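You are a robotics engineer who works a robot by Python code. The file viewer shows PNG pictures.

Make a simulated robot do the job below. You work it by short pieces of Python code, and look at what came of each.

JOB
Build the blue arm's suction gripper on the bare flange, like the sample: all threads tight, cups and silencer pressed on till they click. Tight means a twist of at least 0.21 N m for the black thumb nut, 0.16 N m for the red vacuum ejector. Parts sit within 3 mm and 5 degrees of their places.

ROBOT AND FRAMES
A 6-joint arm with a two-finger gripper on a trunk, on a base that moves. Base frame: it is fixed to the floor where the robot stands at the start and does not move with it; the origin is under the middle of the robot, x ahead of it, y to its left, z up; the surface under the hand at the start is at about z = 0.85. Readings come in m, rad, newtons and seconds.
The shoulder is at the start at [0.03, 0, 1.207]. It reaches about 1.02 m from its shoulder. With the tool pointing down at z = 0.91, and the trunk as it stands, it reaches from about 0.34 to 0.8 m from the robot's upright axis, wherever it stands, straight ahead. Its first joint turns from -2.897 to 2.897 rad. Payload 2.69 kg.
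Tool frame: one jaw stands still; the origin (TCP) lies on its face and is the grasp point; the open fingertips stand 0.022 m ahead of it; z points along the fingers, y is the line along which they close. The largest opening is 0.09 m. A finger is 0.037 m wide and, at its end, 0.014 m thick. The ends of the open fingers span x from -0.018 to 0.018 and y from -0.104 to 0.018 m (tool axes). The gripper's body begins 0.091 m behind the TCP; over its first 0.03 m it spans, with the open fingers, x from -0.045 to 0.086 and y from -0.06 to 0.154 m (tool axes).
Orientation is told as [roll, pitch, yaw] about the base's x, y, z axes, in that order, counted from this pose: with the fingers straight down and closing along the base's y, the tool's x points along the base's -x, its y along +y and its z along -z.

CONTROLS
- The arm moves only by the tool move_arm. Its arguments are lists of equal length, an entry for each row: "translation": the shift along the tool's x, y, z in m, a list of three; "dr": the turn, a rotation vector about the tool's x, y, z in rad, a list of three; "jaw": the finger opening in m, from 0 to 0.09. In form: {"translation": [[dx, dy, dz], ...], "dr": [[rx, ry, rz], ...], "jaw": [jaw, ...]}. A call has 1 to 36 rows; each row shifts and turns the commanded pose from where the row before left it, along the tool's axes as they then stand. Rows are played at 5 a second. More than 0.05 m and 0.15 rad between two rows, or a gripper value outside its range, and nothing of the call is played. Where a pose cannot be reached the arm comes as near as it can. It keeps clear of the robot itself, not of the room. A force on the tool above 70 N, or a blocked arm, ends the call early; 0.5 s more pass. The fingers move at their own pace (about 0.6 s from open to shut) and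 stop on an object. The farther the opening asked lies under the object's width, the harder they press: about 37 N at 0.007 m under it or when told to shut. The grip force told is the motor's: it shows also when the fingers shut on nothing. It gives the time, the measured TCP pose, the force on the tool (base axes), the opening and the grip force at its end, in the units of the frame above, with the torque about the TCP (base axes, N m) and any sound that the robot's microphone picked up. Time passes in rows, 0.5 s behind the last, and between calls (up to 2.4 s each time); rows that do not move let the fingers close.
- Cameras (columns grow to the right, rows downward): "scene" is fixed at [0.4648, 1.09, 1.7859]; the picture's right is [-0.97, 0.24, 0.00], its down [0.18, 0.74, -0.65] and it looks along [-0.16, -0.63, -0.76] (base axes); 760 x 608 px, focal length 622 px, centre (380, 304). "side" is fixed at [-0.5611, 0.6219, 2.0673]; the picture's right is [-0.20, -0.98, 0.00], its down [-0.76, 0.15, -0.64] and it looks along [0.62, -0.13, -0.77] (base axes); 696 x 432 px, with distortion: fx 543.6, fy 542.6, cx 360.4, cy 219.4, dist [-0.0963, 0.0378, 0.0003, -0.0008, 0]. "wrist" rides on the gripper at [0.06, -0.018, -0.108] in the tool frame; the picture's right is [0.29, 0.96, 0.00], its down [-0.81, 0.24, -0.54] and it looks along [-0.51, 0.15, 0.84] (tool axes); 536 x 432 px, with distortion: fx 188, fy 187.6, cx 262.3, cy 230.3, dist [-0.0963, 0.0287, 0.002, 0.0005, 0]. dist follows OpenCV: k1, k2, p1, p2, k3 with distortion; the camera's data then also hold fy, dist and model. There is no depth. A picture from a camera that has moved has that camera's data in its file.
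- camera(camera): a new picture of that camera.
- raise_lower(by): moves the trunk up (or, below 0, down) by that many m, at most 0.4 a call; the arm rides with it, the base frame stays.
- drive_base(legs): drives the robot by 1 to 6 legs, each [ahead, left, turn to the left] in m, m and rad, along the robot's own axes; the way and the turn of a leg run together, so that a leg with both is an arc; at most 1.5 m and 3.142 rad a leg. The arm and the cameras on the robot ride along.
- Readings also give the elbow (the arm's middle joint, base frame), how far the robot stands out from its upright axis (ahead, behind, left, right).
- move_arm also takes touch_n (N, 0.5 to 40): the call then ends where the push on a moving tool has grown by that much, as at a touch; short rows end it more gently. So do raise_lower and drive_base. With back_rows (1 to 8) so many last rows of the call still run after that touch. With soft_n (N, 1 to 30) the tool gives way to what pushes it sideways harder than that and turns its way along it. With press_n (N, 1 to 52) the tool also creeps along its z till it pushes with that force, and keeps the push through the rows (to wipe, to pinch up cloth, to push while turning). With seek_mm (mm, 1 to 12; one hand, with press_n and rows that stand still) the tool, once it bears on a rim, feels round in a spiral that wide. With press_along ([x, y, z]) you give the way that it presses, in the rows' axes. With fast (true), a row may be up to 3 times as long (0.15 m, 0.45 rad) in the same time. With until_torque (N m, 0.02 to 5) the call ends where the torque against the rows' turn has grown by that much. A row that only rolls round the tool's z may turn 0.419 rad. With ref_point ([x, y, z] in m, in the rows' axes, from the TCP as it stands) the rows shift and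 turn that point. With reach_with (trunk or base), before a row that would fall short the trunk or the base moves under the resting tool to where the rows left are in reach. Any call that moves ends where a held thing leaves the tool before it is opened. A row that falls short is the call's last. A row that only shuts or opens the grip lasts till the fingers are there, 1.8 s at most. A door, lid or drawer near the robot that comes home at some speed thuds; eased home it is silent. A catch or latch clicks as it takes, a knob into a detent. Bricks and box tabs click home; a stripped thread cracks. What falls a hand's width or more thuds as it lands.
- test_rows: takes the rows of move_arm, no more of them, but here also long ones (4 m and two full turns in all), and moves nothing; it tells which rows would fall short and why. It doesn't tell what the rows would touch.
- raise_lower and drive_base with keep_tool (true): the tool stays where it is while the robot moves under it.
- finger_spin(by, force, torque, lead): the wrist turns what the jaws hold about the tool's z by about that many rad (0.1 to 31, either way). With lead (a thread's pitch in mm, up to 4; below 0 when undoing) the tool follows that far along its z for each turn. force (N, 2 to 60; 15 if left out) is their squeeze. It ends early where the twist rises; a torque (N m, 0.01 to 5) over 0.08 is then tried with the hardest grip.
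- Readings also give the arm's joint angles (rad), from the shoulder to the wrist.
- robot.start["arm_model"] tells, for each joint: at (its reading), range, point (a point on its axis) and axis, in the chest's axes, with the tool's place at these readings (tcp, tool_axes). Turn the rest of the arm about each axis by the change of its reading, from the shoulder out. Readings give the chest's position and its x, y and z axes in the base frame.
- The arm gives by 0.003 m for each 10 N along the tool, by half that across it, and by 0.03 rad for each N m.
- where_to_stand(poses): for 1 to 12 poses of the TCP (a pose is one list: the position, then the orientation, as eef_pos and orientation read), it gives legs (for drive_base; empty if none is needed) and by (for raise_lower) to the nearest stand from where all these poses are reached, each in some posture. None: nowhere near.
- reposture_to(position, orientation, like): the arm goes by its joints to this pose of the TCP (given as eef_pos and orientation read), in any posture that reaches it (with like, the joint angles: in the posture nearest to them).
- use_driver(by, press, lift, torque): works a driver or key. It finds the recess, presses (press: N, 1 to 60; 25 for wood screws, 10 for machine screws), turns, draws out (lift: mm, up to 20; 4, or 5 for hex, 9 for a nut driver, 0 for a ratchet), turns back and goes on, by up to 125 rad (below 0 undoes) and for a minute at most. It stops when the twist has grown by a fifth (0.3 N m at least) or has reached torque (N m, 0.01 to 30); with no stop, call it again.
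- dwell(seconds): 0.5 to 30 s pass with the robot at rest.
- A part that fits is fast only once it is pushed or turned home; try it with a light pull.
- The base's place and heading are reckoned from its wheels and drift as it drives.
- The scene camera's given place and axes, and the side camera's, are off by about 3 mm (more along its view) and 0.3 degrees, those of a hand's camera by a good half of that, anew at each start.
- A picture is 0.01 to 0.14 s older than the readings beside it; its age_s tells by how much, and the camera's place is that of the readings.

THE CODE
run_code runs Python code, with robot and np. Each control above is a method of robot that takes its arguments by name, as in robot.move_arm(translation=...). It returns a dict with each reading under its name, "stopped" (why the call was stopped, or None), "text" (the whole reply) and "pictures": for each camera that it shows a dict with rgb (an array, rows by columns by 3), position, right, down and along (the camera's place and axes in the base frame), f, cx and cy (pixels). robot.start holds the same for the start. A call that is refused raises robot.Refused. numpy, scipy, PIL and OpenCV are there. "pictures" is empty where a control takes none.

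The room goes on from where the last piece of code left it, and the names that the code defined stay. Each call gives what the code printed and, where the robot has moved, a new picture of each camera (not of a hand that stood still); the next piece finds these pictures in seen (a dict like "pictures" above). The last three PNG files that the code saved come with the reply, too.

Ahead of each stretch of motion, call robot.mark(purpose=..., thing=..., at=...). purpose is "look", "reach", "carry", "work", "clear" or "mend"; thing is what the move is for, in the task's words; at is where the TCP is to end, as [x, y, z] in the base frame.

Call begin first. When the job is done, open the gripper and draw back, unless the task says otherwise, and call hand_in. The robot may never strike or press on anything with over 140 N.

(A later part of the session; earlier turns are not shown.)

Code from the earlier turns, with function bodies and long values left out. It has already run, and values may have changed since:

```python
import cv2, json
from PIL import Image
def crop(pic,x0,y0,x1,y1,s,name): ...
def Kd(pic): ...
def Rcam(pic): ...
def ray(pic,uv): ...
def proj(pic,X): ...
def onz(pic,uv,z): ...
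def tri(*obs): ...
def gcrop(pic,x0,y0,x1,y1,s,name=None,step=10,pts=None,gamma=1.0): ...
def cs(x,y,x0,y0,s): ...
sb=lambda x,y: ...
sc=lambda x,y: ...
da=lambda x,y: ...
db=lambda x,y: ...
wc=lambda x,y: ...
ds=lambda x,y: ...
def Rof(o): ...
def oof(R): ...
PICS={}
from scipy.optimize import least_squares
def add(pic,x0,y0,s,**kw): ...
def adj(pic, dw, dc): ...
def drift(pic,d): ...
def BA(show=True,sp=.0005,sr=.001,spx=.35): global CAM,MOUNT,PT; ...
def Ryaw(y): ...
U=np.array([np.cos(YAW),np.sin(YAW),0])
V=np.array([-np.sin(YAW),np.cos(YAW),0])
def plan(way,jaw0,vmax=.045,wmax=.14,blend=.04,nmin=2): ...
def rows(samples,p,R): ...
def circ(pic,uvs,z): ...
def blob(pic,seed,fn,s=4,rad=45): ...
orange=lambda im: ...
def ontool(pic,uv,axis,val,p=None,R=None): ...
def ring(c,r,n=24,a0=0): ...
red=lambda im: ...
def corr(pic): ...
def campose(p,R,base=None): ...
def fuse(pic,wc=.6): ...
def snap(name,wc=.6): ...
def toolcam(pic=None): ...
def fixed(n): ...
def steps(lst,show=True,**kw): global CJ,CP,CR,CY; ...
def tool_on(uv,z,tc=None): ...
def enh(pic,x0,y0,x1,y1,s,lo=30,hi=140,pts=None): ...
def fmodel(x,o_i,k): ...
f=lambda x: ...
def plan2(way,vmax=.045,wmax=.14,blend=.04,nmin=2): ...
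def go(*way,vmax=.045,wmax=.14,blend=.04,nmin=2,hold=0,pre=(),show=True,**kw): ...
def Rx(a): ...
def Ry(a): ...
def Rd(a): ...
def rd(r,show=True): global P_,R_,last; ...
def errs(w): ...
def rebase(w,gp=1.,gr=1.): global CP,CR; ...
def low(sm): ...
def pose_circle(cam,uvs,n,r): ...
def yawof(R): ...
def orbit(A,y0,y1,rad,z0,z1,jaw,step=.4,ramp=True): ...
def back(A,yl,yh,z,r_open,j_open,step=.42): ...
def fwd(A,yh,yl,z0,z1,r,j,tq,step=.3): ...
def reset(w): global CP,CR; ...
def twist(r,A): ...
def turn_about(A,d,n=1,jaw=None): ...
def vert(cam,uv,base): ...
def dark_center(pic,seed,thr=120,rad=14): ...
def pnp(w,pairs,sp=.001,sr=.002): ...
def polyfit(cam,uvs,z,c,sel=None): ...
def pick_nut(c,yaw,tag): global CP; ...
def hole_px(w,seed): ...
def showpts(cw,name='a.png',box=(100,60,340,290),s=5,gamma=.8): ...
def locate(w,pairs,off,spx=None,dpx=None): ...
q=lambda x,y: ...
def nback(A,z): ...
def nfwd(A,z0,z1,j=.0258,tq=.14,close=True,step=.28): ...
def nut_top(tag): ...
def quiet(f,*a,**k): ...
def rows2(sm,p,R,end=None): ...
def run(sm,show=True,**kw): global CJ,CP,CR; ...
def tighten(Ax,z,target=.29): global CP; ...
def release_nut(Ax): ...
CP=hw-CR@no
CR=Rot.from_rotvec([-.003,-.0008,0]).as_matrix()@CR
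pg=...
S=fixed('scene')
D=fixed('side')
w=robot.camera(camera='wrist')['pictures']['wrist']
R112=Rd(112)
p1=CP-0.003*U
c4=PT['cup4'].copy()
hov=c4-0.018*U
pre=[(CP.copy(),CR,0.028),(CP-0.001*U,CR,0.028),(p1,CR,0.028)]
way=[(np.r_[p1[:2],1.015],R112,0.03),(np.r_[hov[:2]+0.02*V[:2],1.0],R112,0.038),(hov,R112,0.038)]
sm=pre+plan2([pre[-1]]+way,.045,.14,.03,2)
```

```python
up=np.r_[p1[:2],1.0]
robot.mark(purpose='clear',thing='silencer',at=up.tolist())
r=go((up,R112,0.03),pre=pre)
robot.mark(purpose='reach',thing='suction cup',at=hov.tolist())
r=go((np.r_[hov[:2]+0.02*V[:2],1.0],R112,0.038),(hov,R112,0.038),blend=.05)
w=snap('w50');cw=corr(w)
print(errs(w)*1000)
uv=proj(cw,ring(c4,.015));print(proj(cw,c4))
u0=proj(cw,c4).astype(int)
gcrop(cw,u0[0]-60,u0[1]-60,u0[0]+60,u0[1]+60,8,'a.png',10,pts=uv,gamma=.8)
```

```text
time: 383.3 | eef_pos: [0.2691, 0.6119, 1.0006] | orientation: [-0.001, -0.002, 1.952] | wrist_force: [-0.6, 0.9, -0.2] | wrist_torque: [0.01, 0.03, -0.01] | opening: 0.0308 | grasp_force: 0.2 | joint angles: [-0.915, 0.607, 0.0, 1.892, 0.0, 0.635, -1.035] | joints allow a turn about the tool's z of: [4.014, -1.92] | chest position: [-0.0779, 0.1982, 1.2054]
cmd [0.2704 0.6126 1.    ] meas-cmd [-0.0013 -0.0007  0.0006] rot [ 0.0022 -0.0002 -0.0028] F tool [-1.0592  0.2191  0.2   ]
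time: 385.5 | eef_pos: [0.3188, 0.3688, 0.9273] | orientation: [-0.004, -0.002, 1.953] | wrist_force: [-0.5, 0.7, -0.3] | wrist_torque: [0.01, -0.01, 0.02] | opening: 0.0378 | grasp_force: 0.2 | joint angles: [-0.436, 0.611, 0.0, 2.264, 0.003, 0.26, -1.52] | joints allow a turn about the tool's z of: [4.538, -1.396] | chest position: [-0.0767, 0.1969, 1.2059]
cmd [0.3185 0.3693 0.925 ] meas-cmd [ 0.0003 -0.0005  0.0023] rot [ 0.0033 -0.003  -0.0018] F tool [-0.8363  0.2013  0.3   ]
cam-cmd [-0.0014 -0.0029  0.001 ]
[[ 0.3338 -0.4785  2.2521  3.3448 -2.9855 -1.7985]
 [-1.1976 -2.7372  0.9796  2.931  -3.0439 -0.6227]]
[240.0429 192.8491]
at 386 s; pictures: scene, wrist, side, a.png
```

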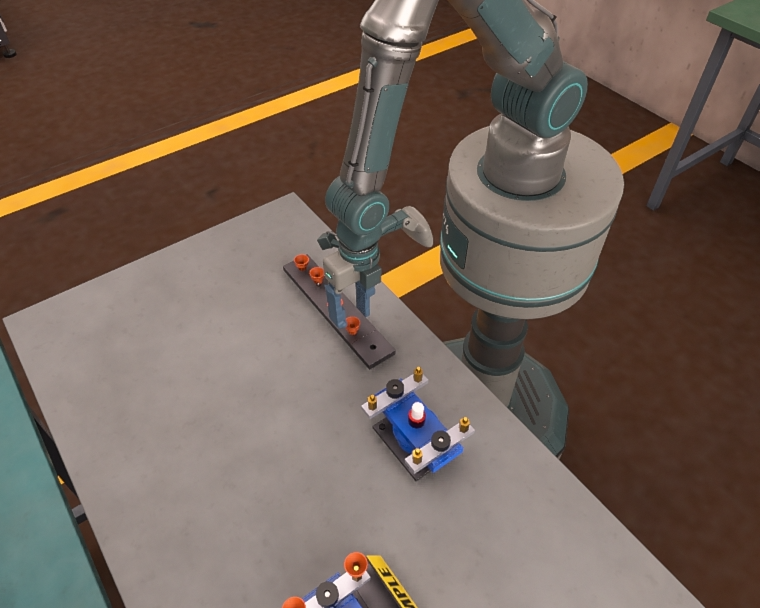

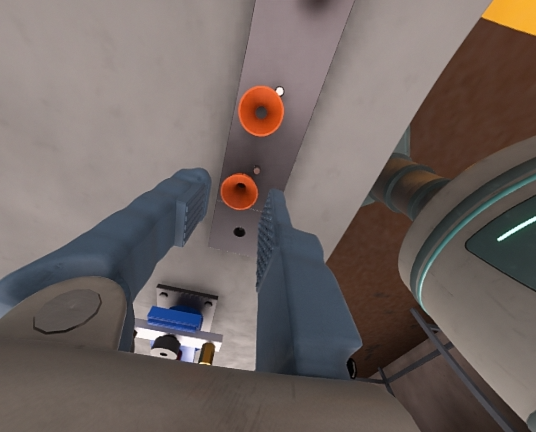

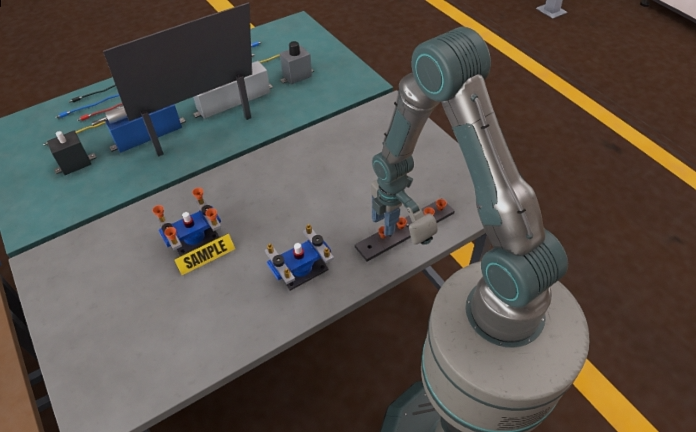

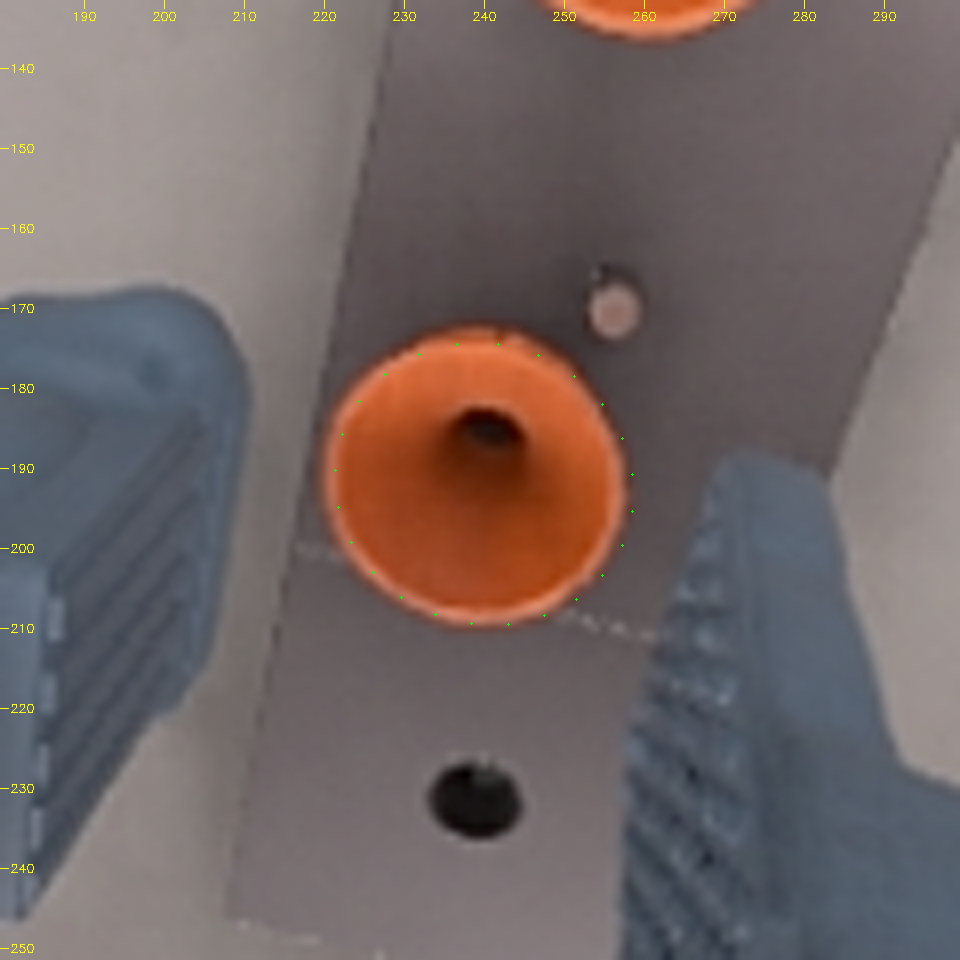

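```python
tc=toolcam(w)
def sym(u1,u2):
    s=least_squares(lambda x:np.r_[proj(tc,[x[0],x[1],x[2]])-u1,proj(tc,[-x[0],x[1],x[2]])-u2],[.012,-.03,0],x_scale=.001);return s.x,s.fun.round(1)
print('pad tip',sym((205,183),(202,216)))
print('pad base',sym((187,202),(183,246)))
print('hook',sym((211,180),(206,214)))
b=blob(w,(239,195),orange)
c,r_,e=circ(cw,b,0.8885);print(c,r_,e,'vs',c4)
pm,Rm=w['pose'];print('tool frame',Rm.T@(c-pm))
b3=blob(w,(261,100),orange)
c3,r3,e3=circ(cw,b3,0.8885);print(c3,r3,e3,'vs',PT['cup3'])
print('hole',onz(cw,(239,231.5),.8636),PT['rack_hole'])
pg=onz(cw,(256.3,170.3),.870);print('peg',pg,Rm.T@(pg-pm))
gcrop(cw,150,150,320,300,7,'a.png',10,pts=proj(tc,[[x,0,z] for x in(-.012,.012) for z in (-.02,-.01,0,.01,.022)]+[[x,-.0378,z] for x in(-.012,.012) for z in (0,.01)]),gamma=.7)
```

```text
pad tip (array([ 0.012 , -0.0401,  0.0072]), array([ 0.9,  0.1, -0.9, -0.1]))
pad base (array([ 0.0135, -0.0409, -0.0253]), array([-0.1, -0. ,  0.1,  0. ]))
hook (array([ 0.0129, -0.0381,  0.0127]), array([ 0.2,  0. , -0.3, -0. ]))
[0.3363 0.376  0.8885] 0.01514992601123165 0.0003034335911410044 vs [0.3352 0.376  0.8884]
tool frame [-0.0001 -0.0194  0.0372]
[0.3579 0.3208 0.8885] 0.015130605583808134 6.074927462578252e-05 vs [0.357  0.3201 0.8883]
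hole [0.3075 0.4217 0.8636] [0.3061 0.4217 0.8636]
peg [0.3335 0.3576 0.87  ] [ 0.0159 -0.0099  0.0557]
at 386 s; pictures: a.png
```

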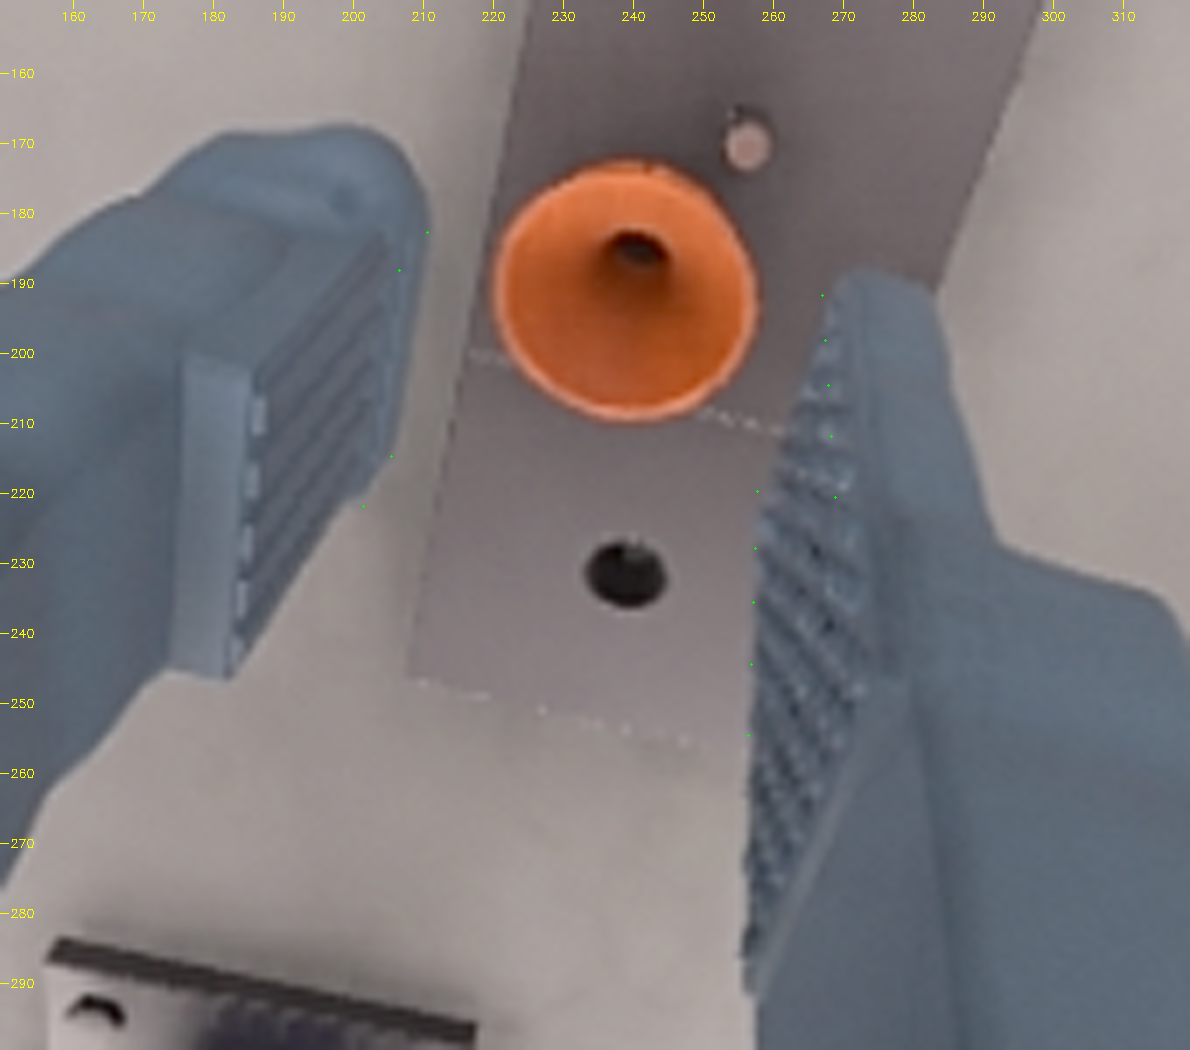

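```python
g=CP+0.0015*U; g[2]=0.8885
robot.mark(purpose='reach',thing='suction cup',at=g.tolist())
r=go((g,R112,0.038),vmax=.02)
w=snap('w51');cw=corr(w);print(errs(w)*1000)
def cupT(w,seed,z,save='a.png'):
    cw=corr(w);pm,Rm=w['pose']
    b=blob(w,seed,orange)
    c,r_,e=circ(cw,b,z)
    for i in range(4):
        d=np.array([np.linalg.norm(onz(cw,u,z)-c) for u in b])-r_
        k=np.abs(d)<max(1.3*d.std()*.7**i,1.5e-4);c,r_,e=circ(cw,b[k],z)
    print('cup',c,r_,e,'n',k.sum(),len(b),'tool',Rm.T@(c-pm))
    u0=proj(cw,c).astype(int)
    if save:gcrop(cw,u0[0]-60,u0[1]-60,u0[0]+60,u0[1]+60,8,save,10,pts=proj(cw,ring(c,r_)),gamma=.8)
    return c,r_,Rm.T@(c-pm)
cupT(w,proj(cw,c4)+[0,8],0.8885)
cupT(w,proj(cw,PT['cup3'])+[0,15],0.8885,None)
```

```text
time: 386.7 | eef_pos: [0.3185, 0.3692, 0.8891] | orientation: [-0.002, -0.001, 1.954] | wrist_force: [-1.1, 0.5, 0.5] | wrist_torque: [0.01, -0.05, -0.01] | opening: 0.0378 | grasp_force: 0.1 | joint angles: [-0.438, 0.709, 0.0, 2.243, -0.003, 0.187, -1.511] | joints allow a turn about the tool's z of: [4.538, -1.396] | chest position: [-0.0768, 0.1969, 1.2059]
cmd [0.3199 0.3698 0.8885] meas-cmd [-0.0014 -0.0006  0.0006] rot [ 0.0017 -0.0015 -0.0008] F tool [-0.8757  0.8326 -0.5   ]
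cam-cmd [-0.0014 -0.0006  0.0001]
[[-1.3561 -0.6406  0.5521  1.6705 -1.5034 -0.7954]
 [-1.1772 -0.586   0.0456  0.0179 -2.8051 -1.3588]]
cup [0.3355 0.3762 0.8885] 0.014708107691698835 0.00014492395336866245 n 95 129 tool [-0.0001 -0.0175  0.0002]
cup [0.3569 0.3211 0.8885] 0.014990563175216633 5.417769702145807e-05 n 153 155 tool [ 0.059  -0.0167  0.0002]
at 387 s; pictures: scene, wrist, side, a.png
```

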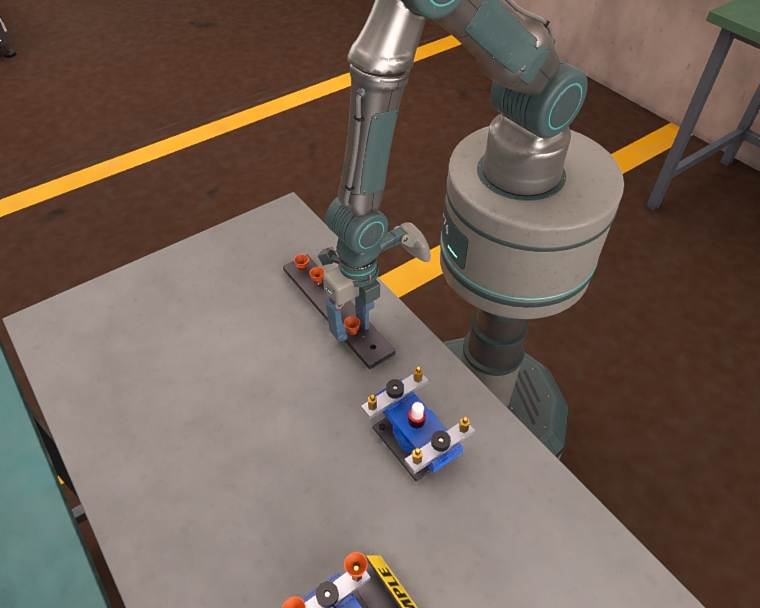

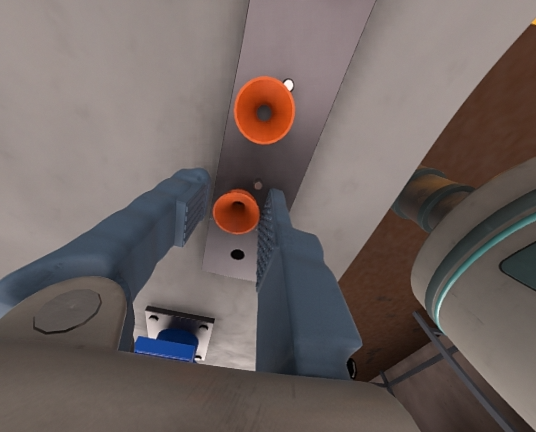

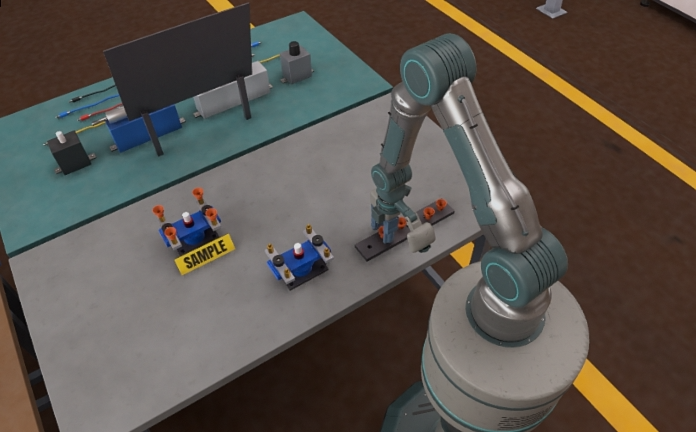

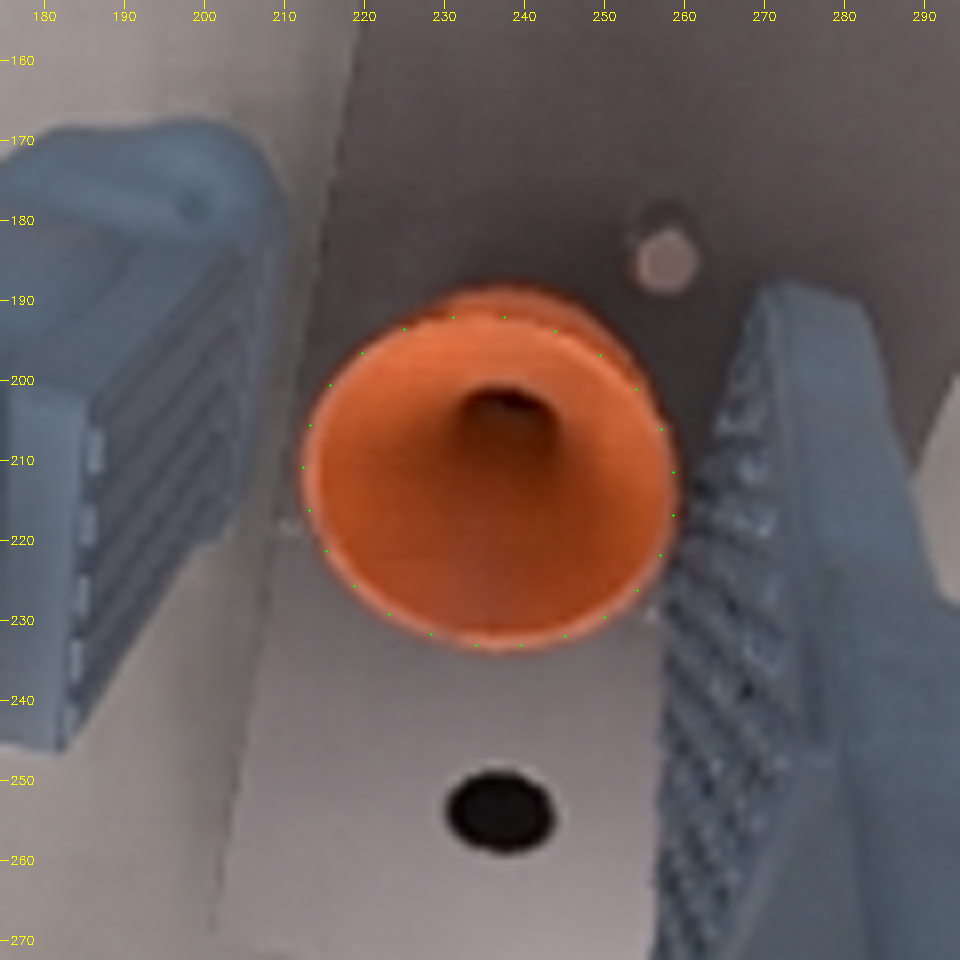

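```python
g=CP+0.0026*U
robot.mark(purpose='reach',thing='suction cup',at=g.tolist())
r=run([(CP+0.0016*U,R112,0.034),(g,R112,0.034),(g,R112,0.026),(g,R112,0.026)])
w=snap('w52');cw=corr(w);print(errs(w)*1000)
cupT(w,proj(cw,c4)+[0,8],0.8885)
cupT(w,proj(cw,PT['cup3'])+[0,15],0.8885,None)
S=fixed('scene');u=proj(S,c4).astype(int);gcrop(S,u[0]-35,u[1]-30,u[0]+35,u[1]+30,12,'b.png',10,pts=proj(S,ring(c4,.015)),gamma=.8)
```

```text
time: 387.9 | eef_pos: [0.32, 0.3702, 0.8894] | orientation: [-0.001, 0.001, 1.954] | wrist_force: [-0.3, 0.7, 0.3] | mean force: [0.16, 0.1, -0.46] | wrist_torque: [0.02, 0.0, 0.03] | opening: 0.0268 | grasp_force: 2.9 | joint angles: [-0.436, 0.709, 0.0, 2.234, -0.007, 0.195, -1.51] | joints allow a turn about the tool's z of: [4.538, -1.396] | chest position: [-0.0768, 0.197, 1.2059]
cmd [0.3223 0.3708 0.8885] meas-cmd [-0.0023 -0.0006  0.0009] rot [-0.0006 -0.0013 -0.0008] F tool [-0.7614  0.0159 -0.3   ]
cam-cmd [ 0.0003 -0.0034  0.0008]
[[-2.2668 -0.6146  0.8522 -0.5584 -1.3246 -0.7939]
 [ 0.4473 -3.3343  0.8161  0.2067 -1.221  -1.4935]]
cup [0.335  0.3762 0.8885] 0.014690760794310458 0.00020654381868833485 n 84 127 tool [-0.0009 -0.0145  0.0004]
cup [0.3574 0.3211 0.8885] 0.01504957136984977 4.961801010236412e-05 n 153 153 tool [ 0.0586 -0.0146  0.0004]
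at 388 s; pictures: scene, wrist, side, a.png, b.png
```

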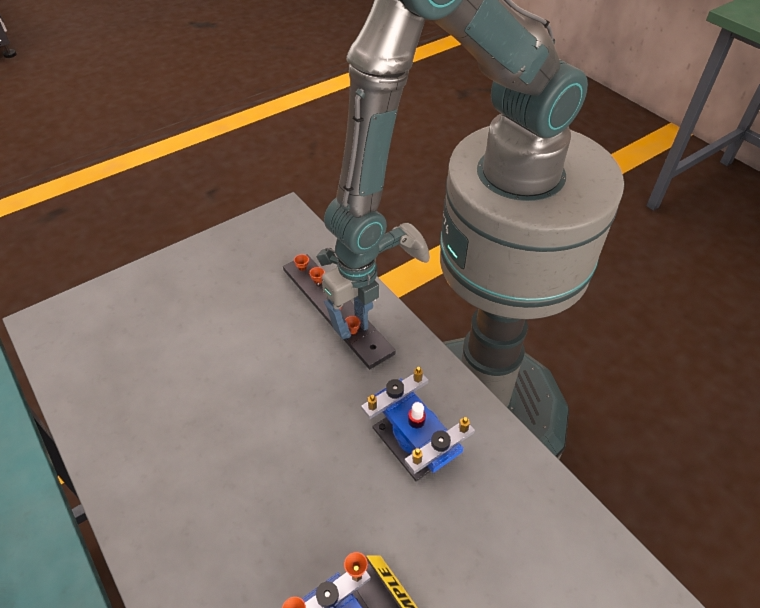

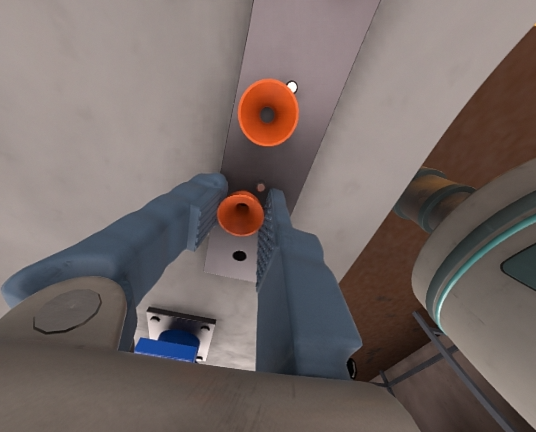

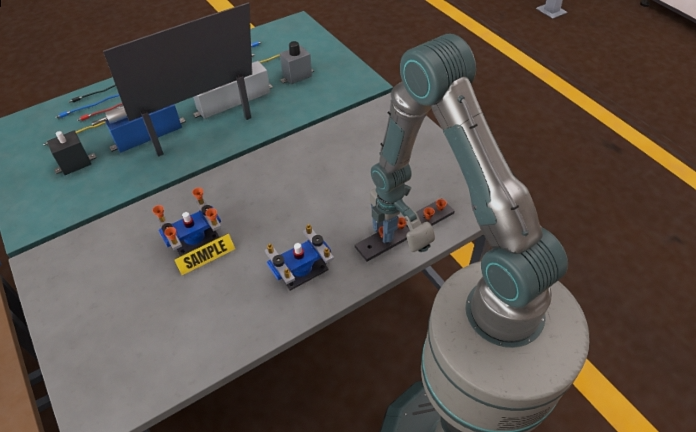

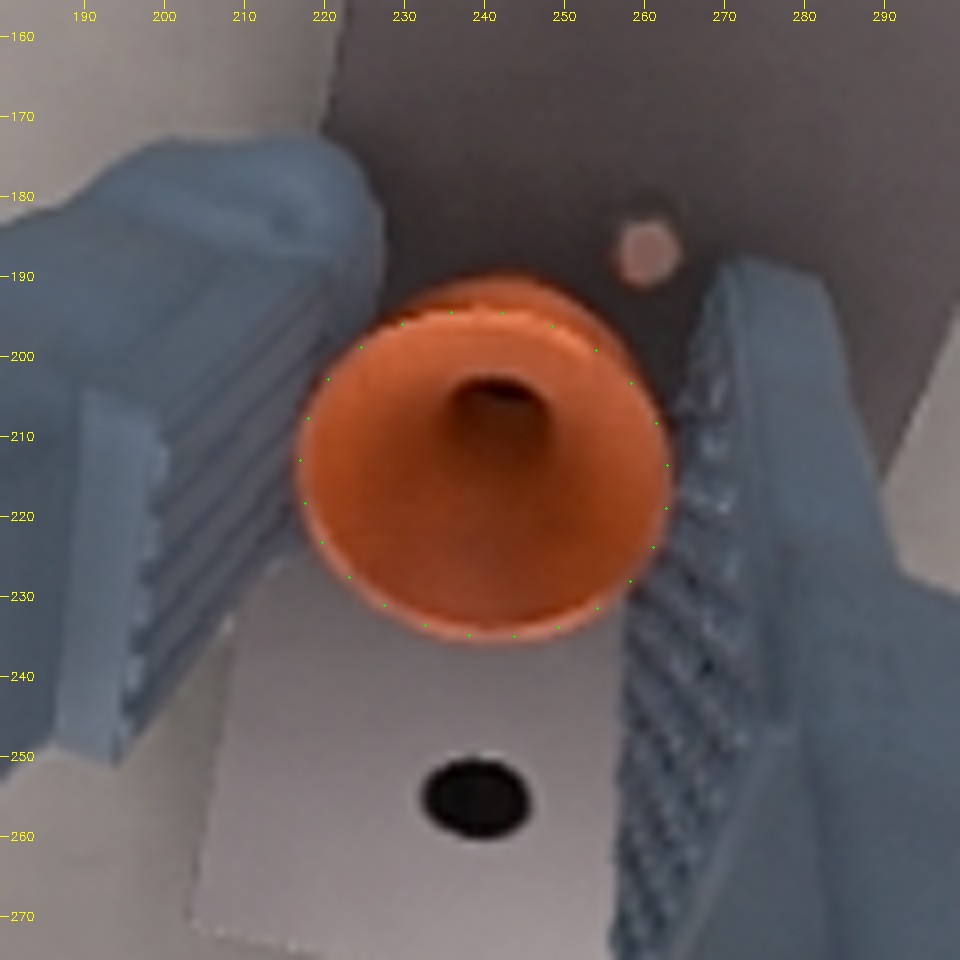

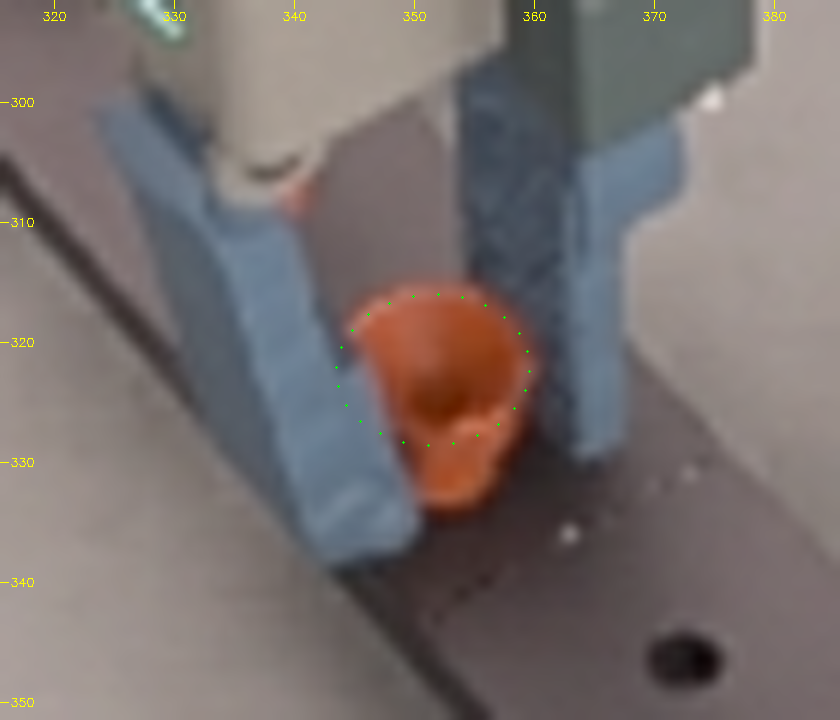

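```python
r=run([(CP,R112,0.022)])
w=snap('w53');cw=corr(w);print(errs(w)*1000)
cupT(w,proj(cw,c4)+[0,8],0.8885)
S=fixed('scene');u=proj(S,c4).astype(int);gcrop(S,u[0]-35,u[1]-30,u[0]+35,u[1]+30,12,'b.png',10,pts=proj(S,ring(c4,.015)),gamma=.8)
```

```text
time: 388.5 | eef_pos: [0.3197, 0.3703, 0.8891] | orientation: [0.0, 0.004, 1.953] | wrist_force: [-0.1, 0.0, 0.2] | mean force: [0.33, 0.14, 0.04] | wrist_torque: [0.01, -0.02, -0.03] | opening: 0.0256 | grasp_force: 22.4 | joint angles: [-0.438, 0.71, 0.0, 2.234, -0.009, 0.195, -1.506] | joints allow a turn about the tool's z of: [4.538, -1.396] | chest position: [-0.0768, 0.197, 1.2059]
cmd [0.3223 0.3708 0.8885] meas-cmd [-0.0026 -0.0005  0.0006] rot [-0.0037 -0.0015 -0.0018] F tool [-0.0375  0.0927 -0.2   ]
cam-cmd [ 0.0001 -0.0032  0.0006]
[[-2.5668 -0.5146  0.5522 -3.7154 -1.5182 -1.7944]
 [ 0.1279 -3.1323  0.6145 -0.7611 -0.0416 -1.6629]]
cup [0.3344 0.3761 0.8885] 0.014704646523286987 0.0001830576195275217 n 82 126 tool [-0.0009 -0.014   0.0003]
at 389 s; pictures: scene, wrist, side, a.png, b.png
```

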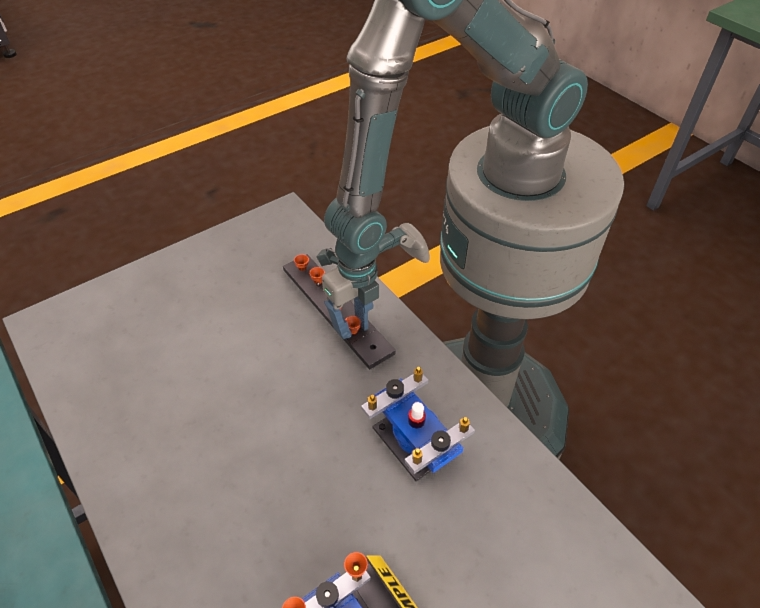

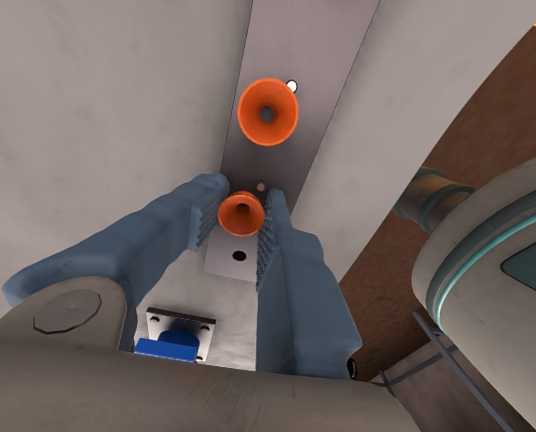

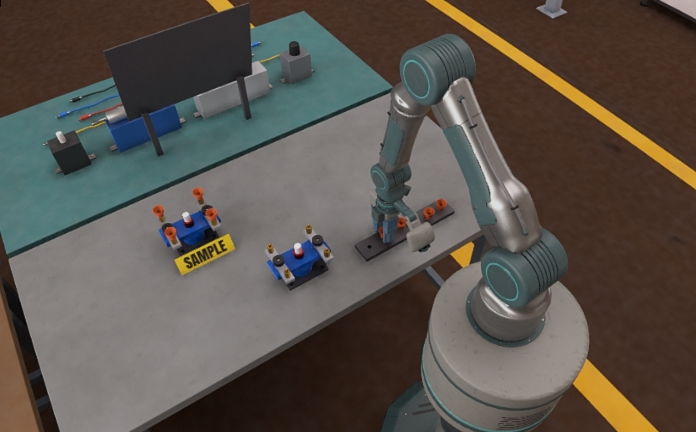

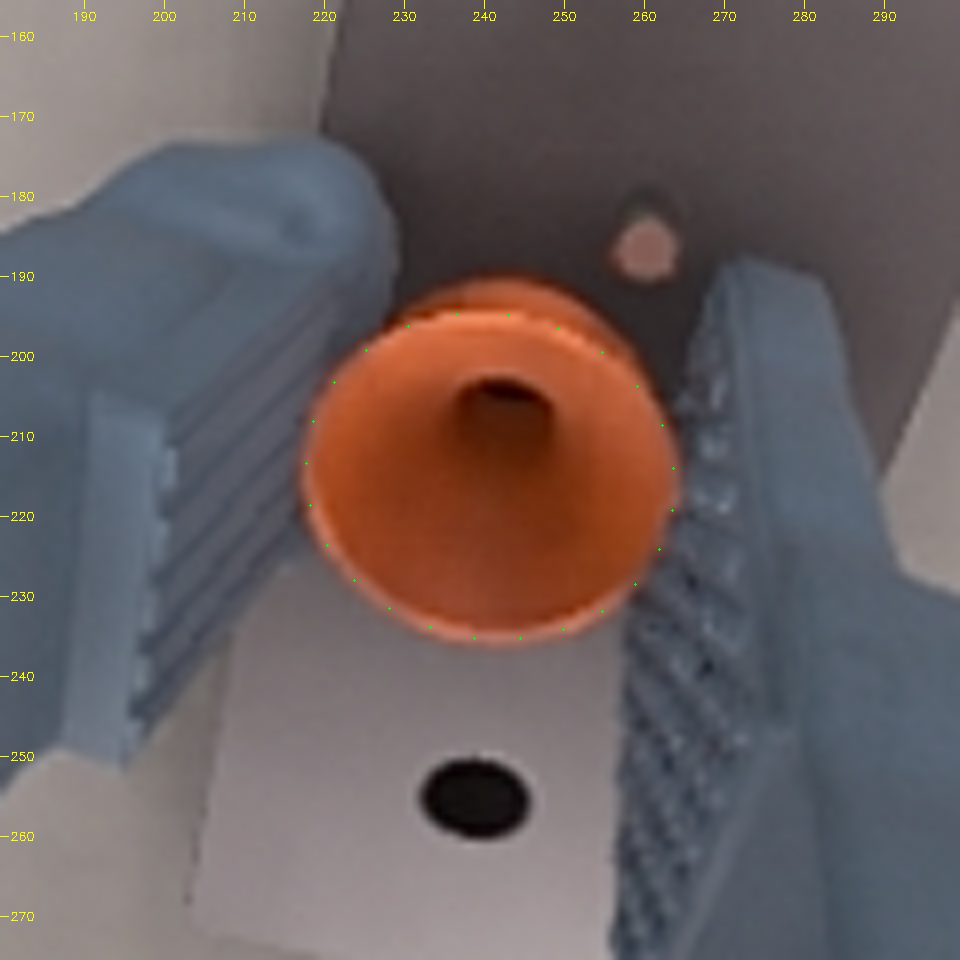

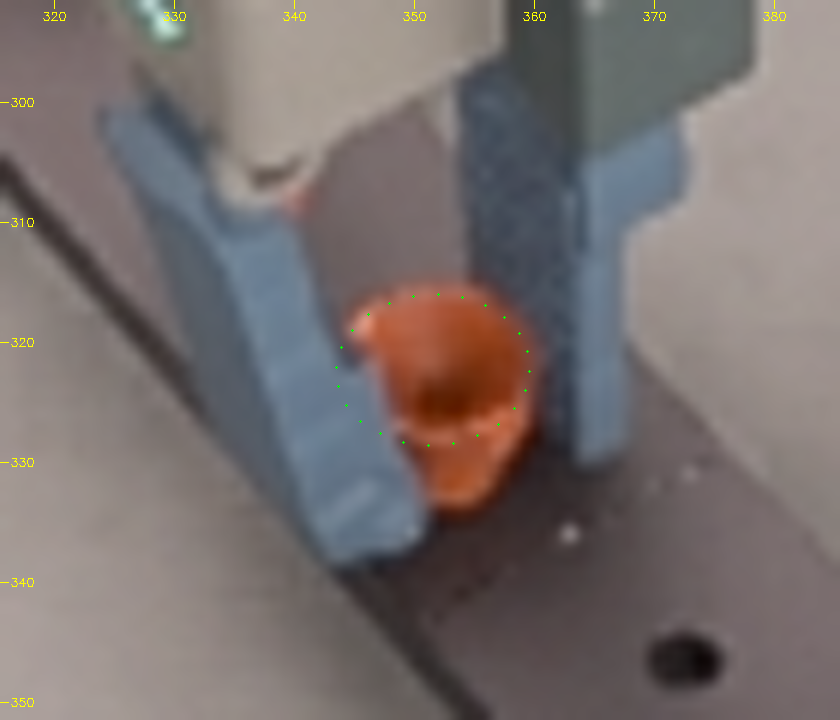

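```python
off=np.array([-0.0008,-0.0139,0.026])
B=PT['barbB_near'].copy()
hv=B+[0,0,0.024]-R112@off+[0.0005,0.0007,0]
robot.mark(purpose='carry',thing='suction cup',at=hv.tolist())
r=go((np.r_[CP[:2],1.02],R112,0.022),(np.r_[hv[:2],1.025],R112,0.022),(hv,R112,0.022),vmax=.04,blend=.07)
w=snap('w54');cw=corr(w);print(errs(w)*1000)
showpts(cw,'a.png',(100,60,340,260),5)
u0=proj(cw,B).astype(int)
gcrop(cw,u0[0]-40,u0[1]-30,u0[0]+40,u0[1]+60,12,'b.png',10,pts=proj(cw,np.r_[ring(B,.004,12),[B]]),gamma=.8)
S=fixed('scene');u=proj(S,B).astype(int);pm,Rm=w['pose']
gcrop(S,u[0]-35,u[1]-40,u[0]+35,u[1]+20,12,'c.png',10,pts=proj(S,np.r_[ring(pm+Rm@off,.008,12),ring(pm+Rm@off+[0,0,.026],.015),[B]]),gamma=.8)
```

```text
time: 391.6 | eef_pos: [0.2021, 0.6455, 1.0032] | orientation: [0.0, 0.004, 1.953] | wrist_force: [0.5, 1.0, -1.0] | wrist_torque: [0.02, 0.0, -0.02] | opening: 0.0256 | grasp_force: 22.7 | joint angles: [-1.058, 0.592, 0.0, 1.916, 0.0, 0.632, -0.894] | joints allow a turn about the tool's z of: [3.84, -2.094] | chest position: [-0.0794, 0.1986, 1.2062]
cmd [0.2028 0.6475 1.0023] meas-cmd [-0.0007 -0.002   0.0009] rot [-0.0037 -0.0015 -0.0018] F tool [-0.7398 -0.8382  1.    ]
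cam-cmd [ 0.0001 -0.0023  0.0011]
[[-0.7103 -2.0118  0.948  -3.7154 -1.5182 -1.7944]
 [-0.0309 -2.4628  1.0822 -2.6268  1.5785 -0.8508]]
{'barbE': (536, 195), 'barbB_far': (201, 503), 'barbB_near': (736, 650), 'barbA_far': (81, -775), 'barbA_near': (975, -216), 'studA_top': (614, -321), 'studB_top': (497, 551)}
at 392 s; pictures: scene, wrist, side, a.png, b.png, c.png
```

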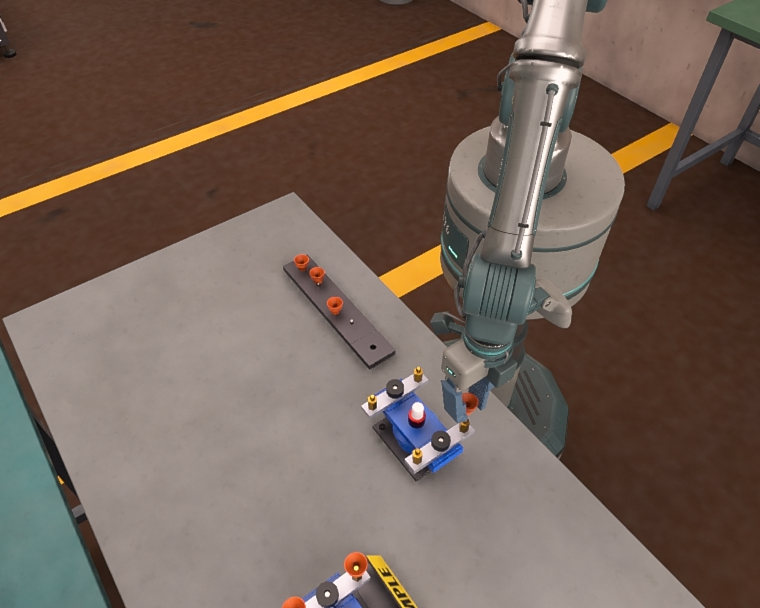

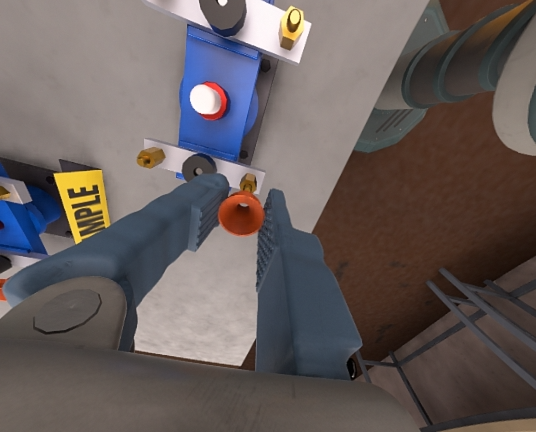

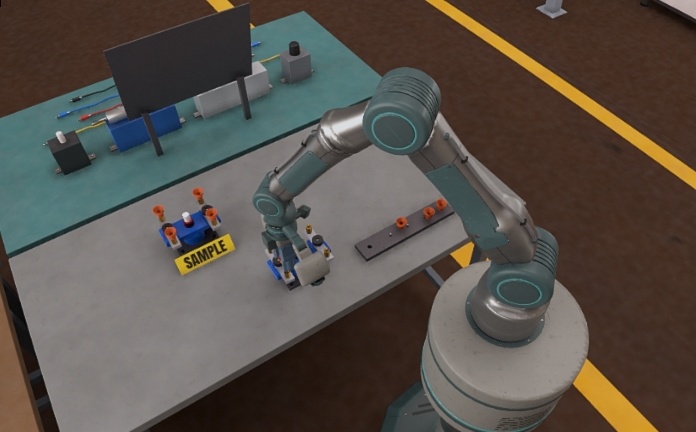

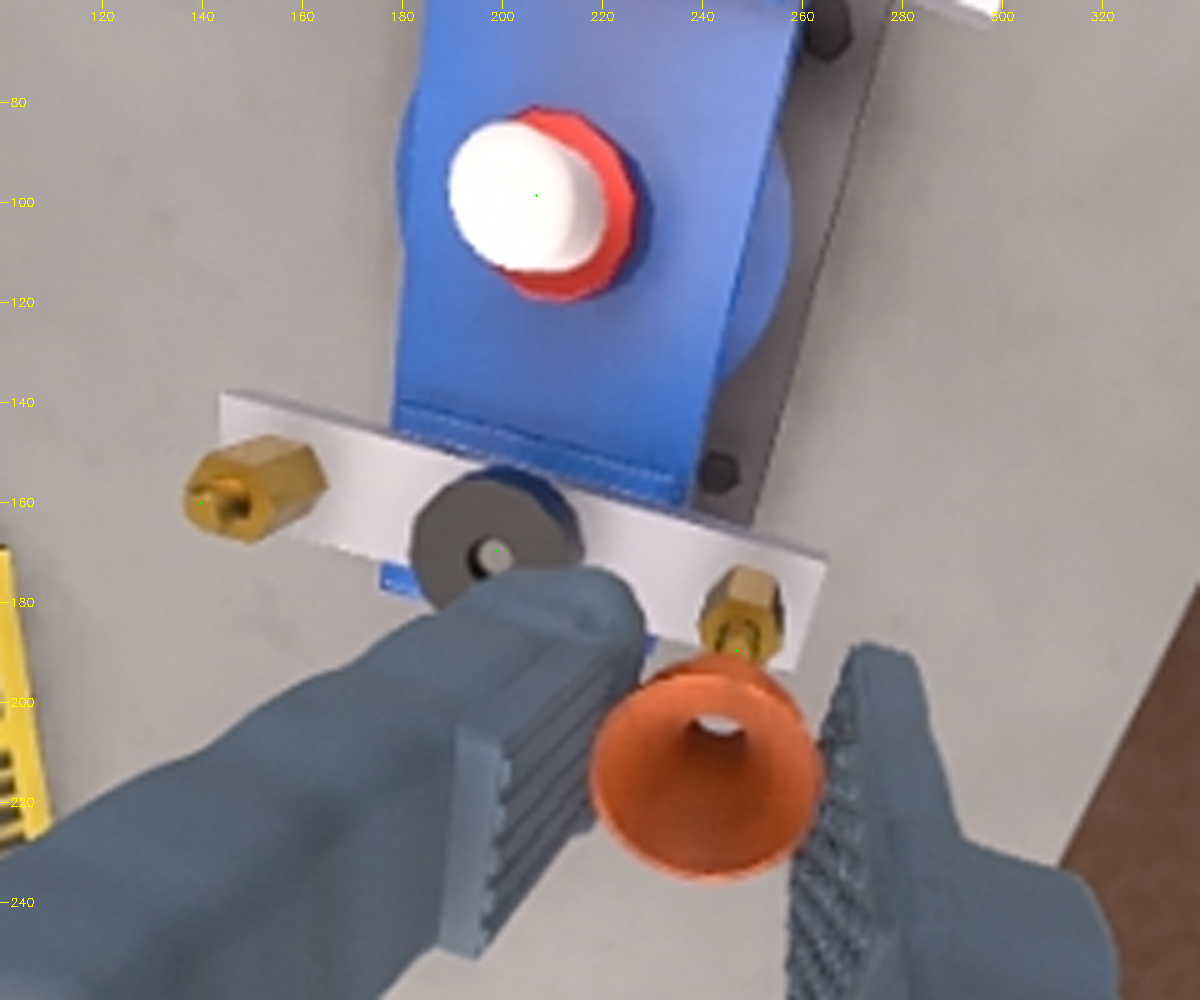

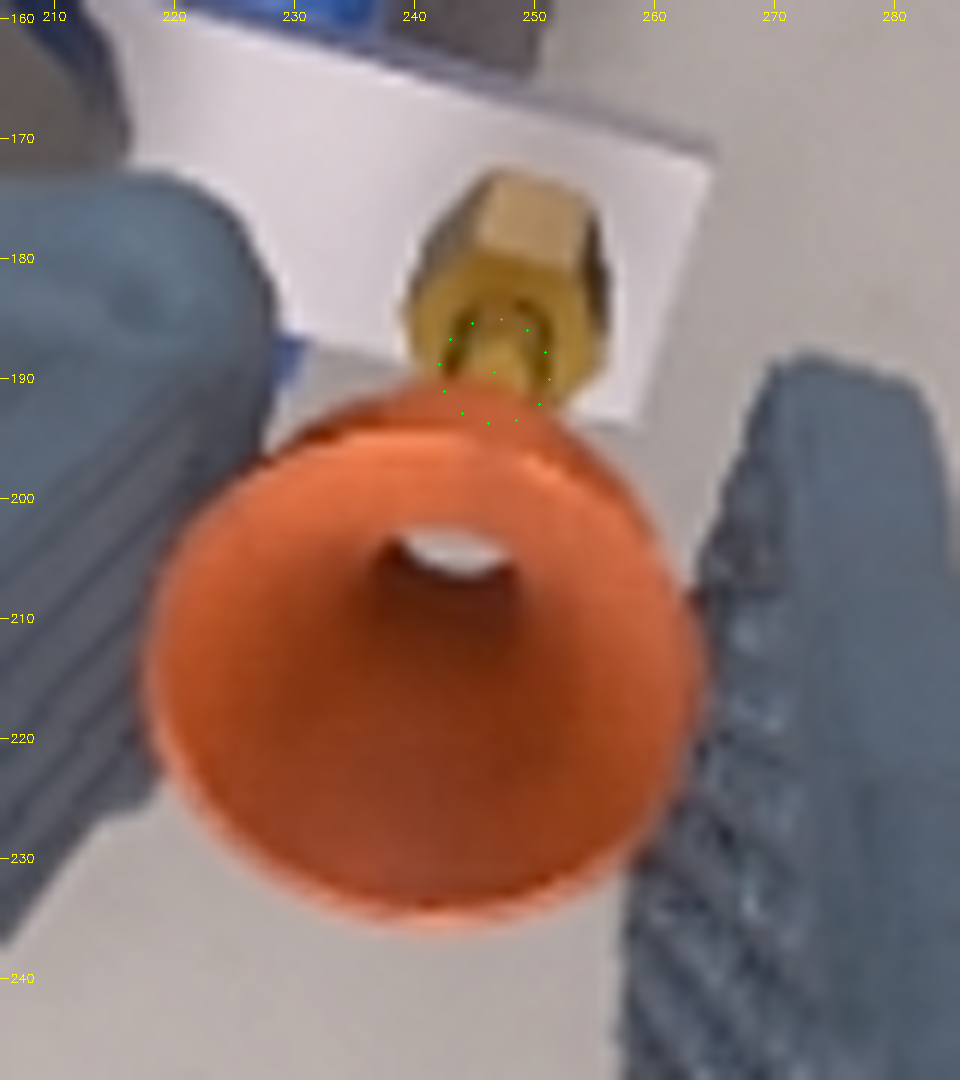

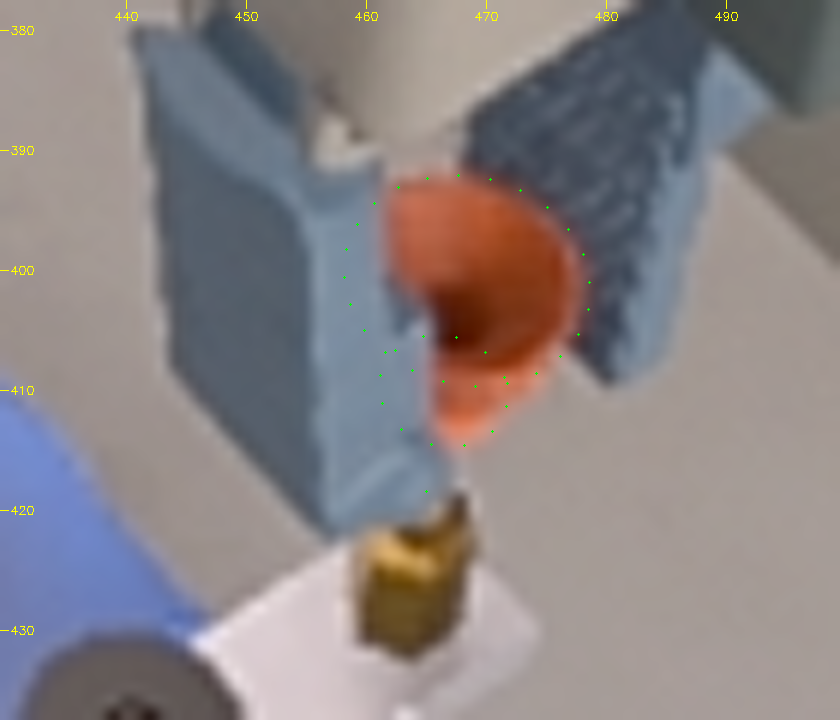

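```python
def multi(cw,keys,name='a.png',h=18,s=12,gamma=.8):
    ims=[]
    for k in keys:
        u=proj(cw,PT[k]);x0=int(np.clip(u[0]-h,0,cw['rgb'].shape[1]-2*h));y0=int(np.clip(u[1]-h,0,cw['rgb'].shape[0]-2*h))
        P=np.r_[ring(PT[k],.0038 if 'barb' in k else .003,12),[PT[k]]]
        if 'barb' in k:P=np.r_[P,ring(PT[k]-[0,0,.009],.0078,24)]
        ims.append(gcrop(cw,x0,y0,x0+2*h,y0+2*h,s,None,10,pts=proj(cw,P),gamma=gamma));print(k,u.round(2),'x0y0',x0,y0,'at',((u+.5-[x0,y0])*s+[len(ims[:-1])*2*h*s,0]).round())
    Image.fromarray(np.hstack(ims)).save(name)
multi(cw,['barbA_near','barbB_far','studB_top','barbB_near'])
for nm,uv,z in [('bore bottom far',(243.3,206.7),.026),('bore top near',(243.5,202.5),.016),('rim far',(240.5,236.2),0),('rim near',(243,194.2),0),('rimL',(217.2,213),0),('rimR',(264.6,216),0),('lensL',(238.6,203.4),.021),('lensR',(248.2,205.0),.021)]:
    print(nm,onz(tc,uv,z))
print('w51');
for nm,uv,z in [('bore top near',(238.8,200.8),.016),('rim far',(235.5,234.3),0),('rim near',(238,191.8),0),('rimL',(212,211),0),('rimR',(259.5,214),0)]:
    print(nm,onz(tc,uv,z))
```

```text
barbA_near [294.45  16.37] x0y0 276 0 at [227. 202.]
barbB_far [139.62 160.14] x0y0 121 142 at [661. 224.]
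studB_top [198.81 169.64] x0y0 180 151 at [1096.  230.]
barbB_near [246.74 189.53] x0y0 228 171 at [1527.  228.]
bore bottom far [-0.0063 -0.0133  0.026 ]
bore top near [ 0.0018 -0.0142  0.016 ]
rim far [-0.0157 -0.0107 -0.    ]
rim near [ 0.0142 -0.0162  0.    ]
rimL [-0.0026 -0.0289  0.    ]
rimR [0.0038 0.0004 0.    ]
lensL [-0.0022 -0.0174  0.021 ]
lensR [-0.0015 -0.0103  0.021 ]
w51
bore top near [ 0.0021 -0.0177  0.016 ]
rim far [-0.0152 -0.0143 -0.    ]
rim near [ 0.0149 -0.0194  0.    ]
rimL [-0.0021 -0.0323 -0.    ]
rimR [ 0.0043 -0.0031  0.    ]
at 392 s; pictures: a.png
```

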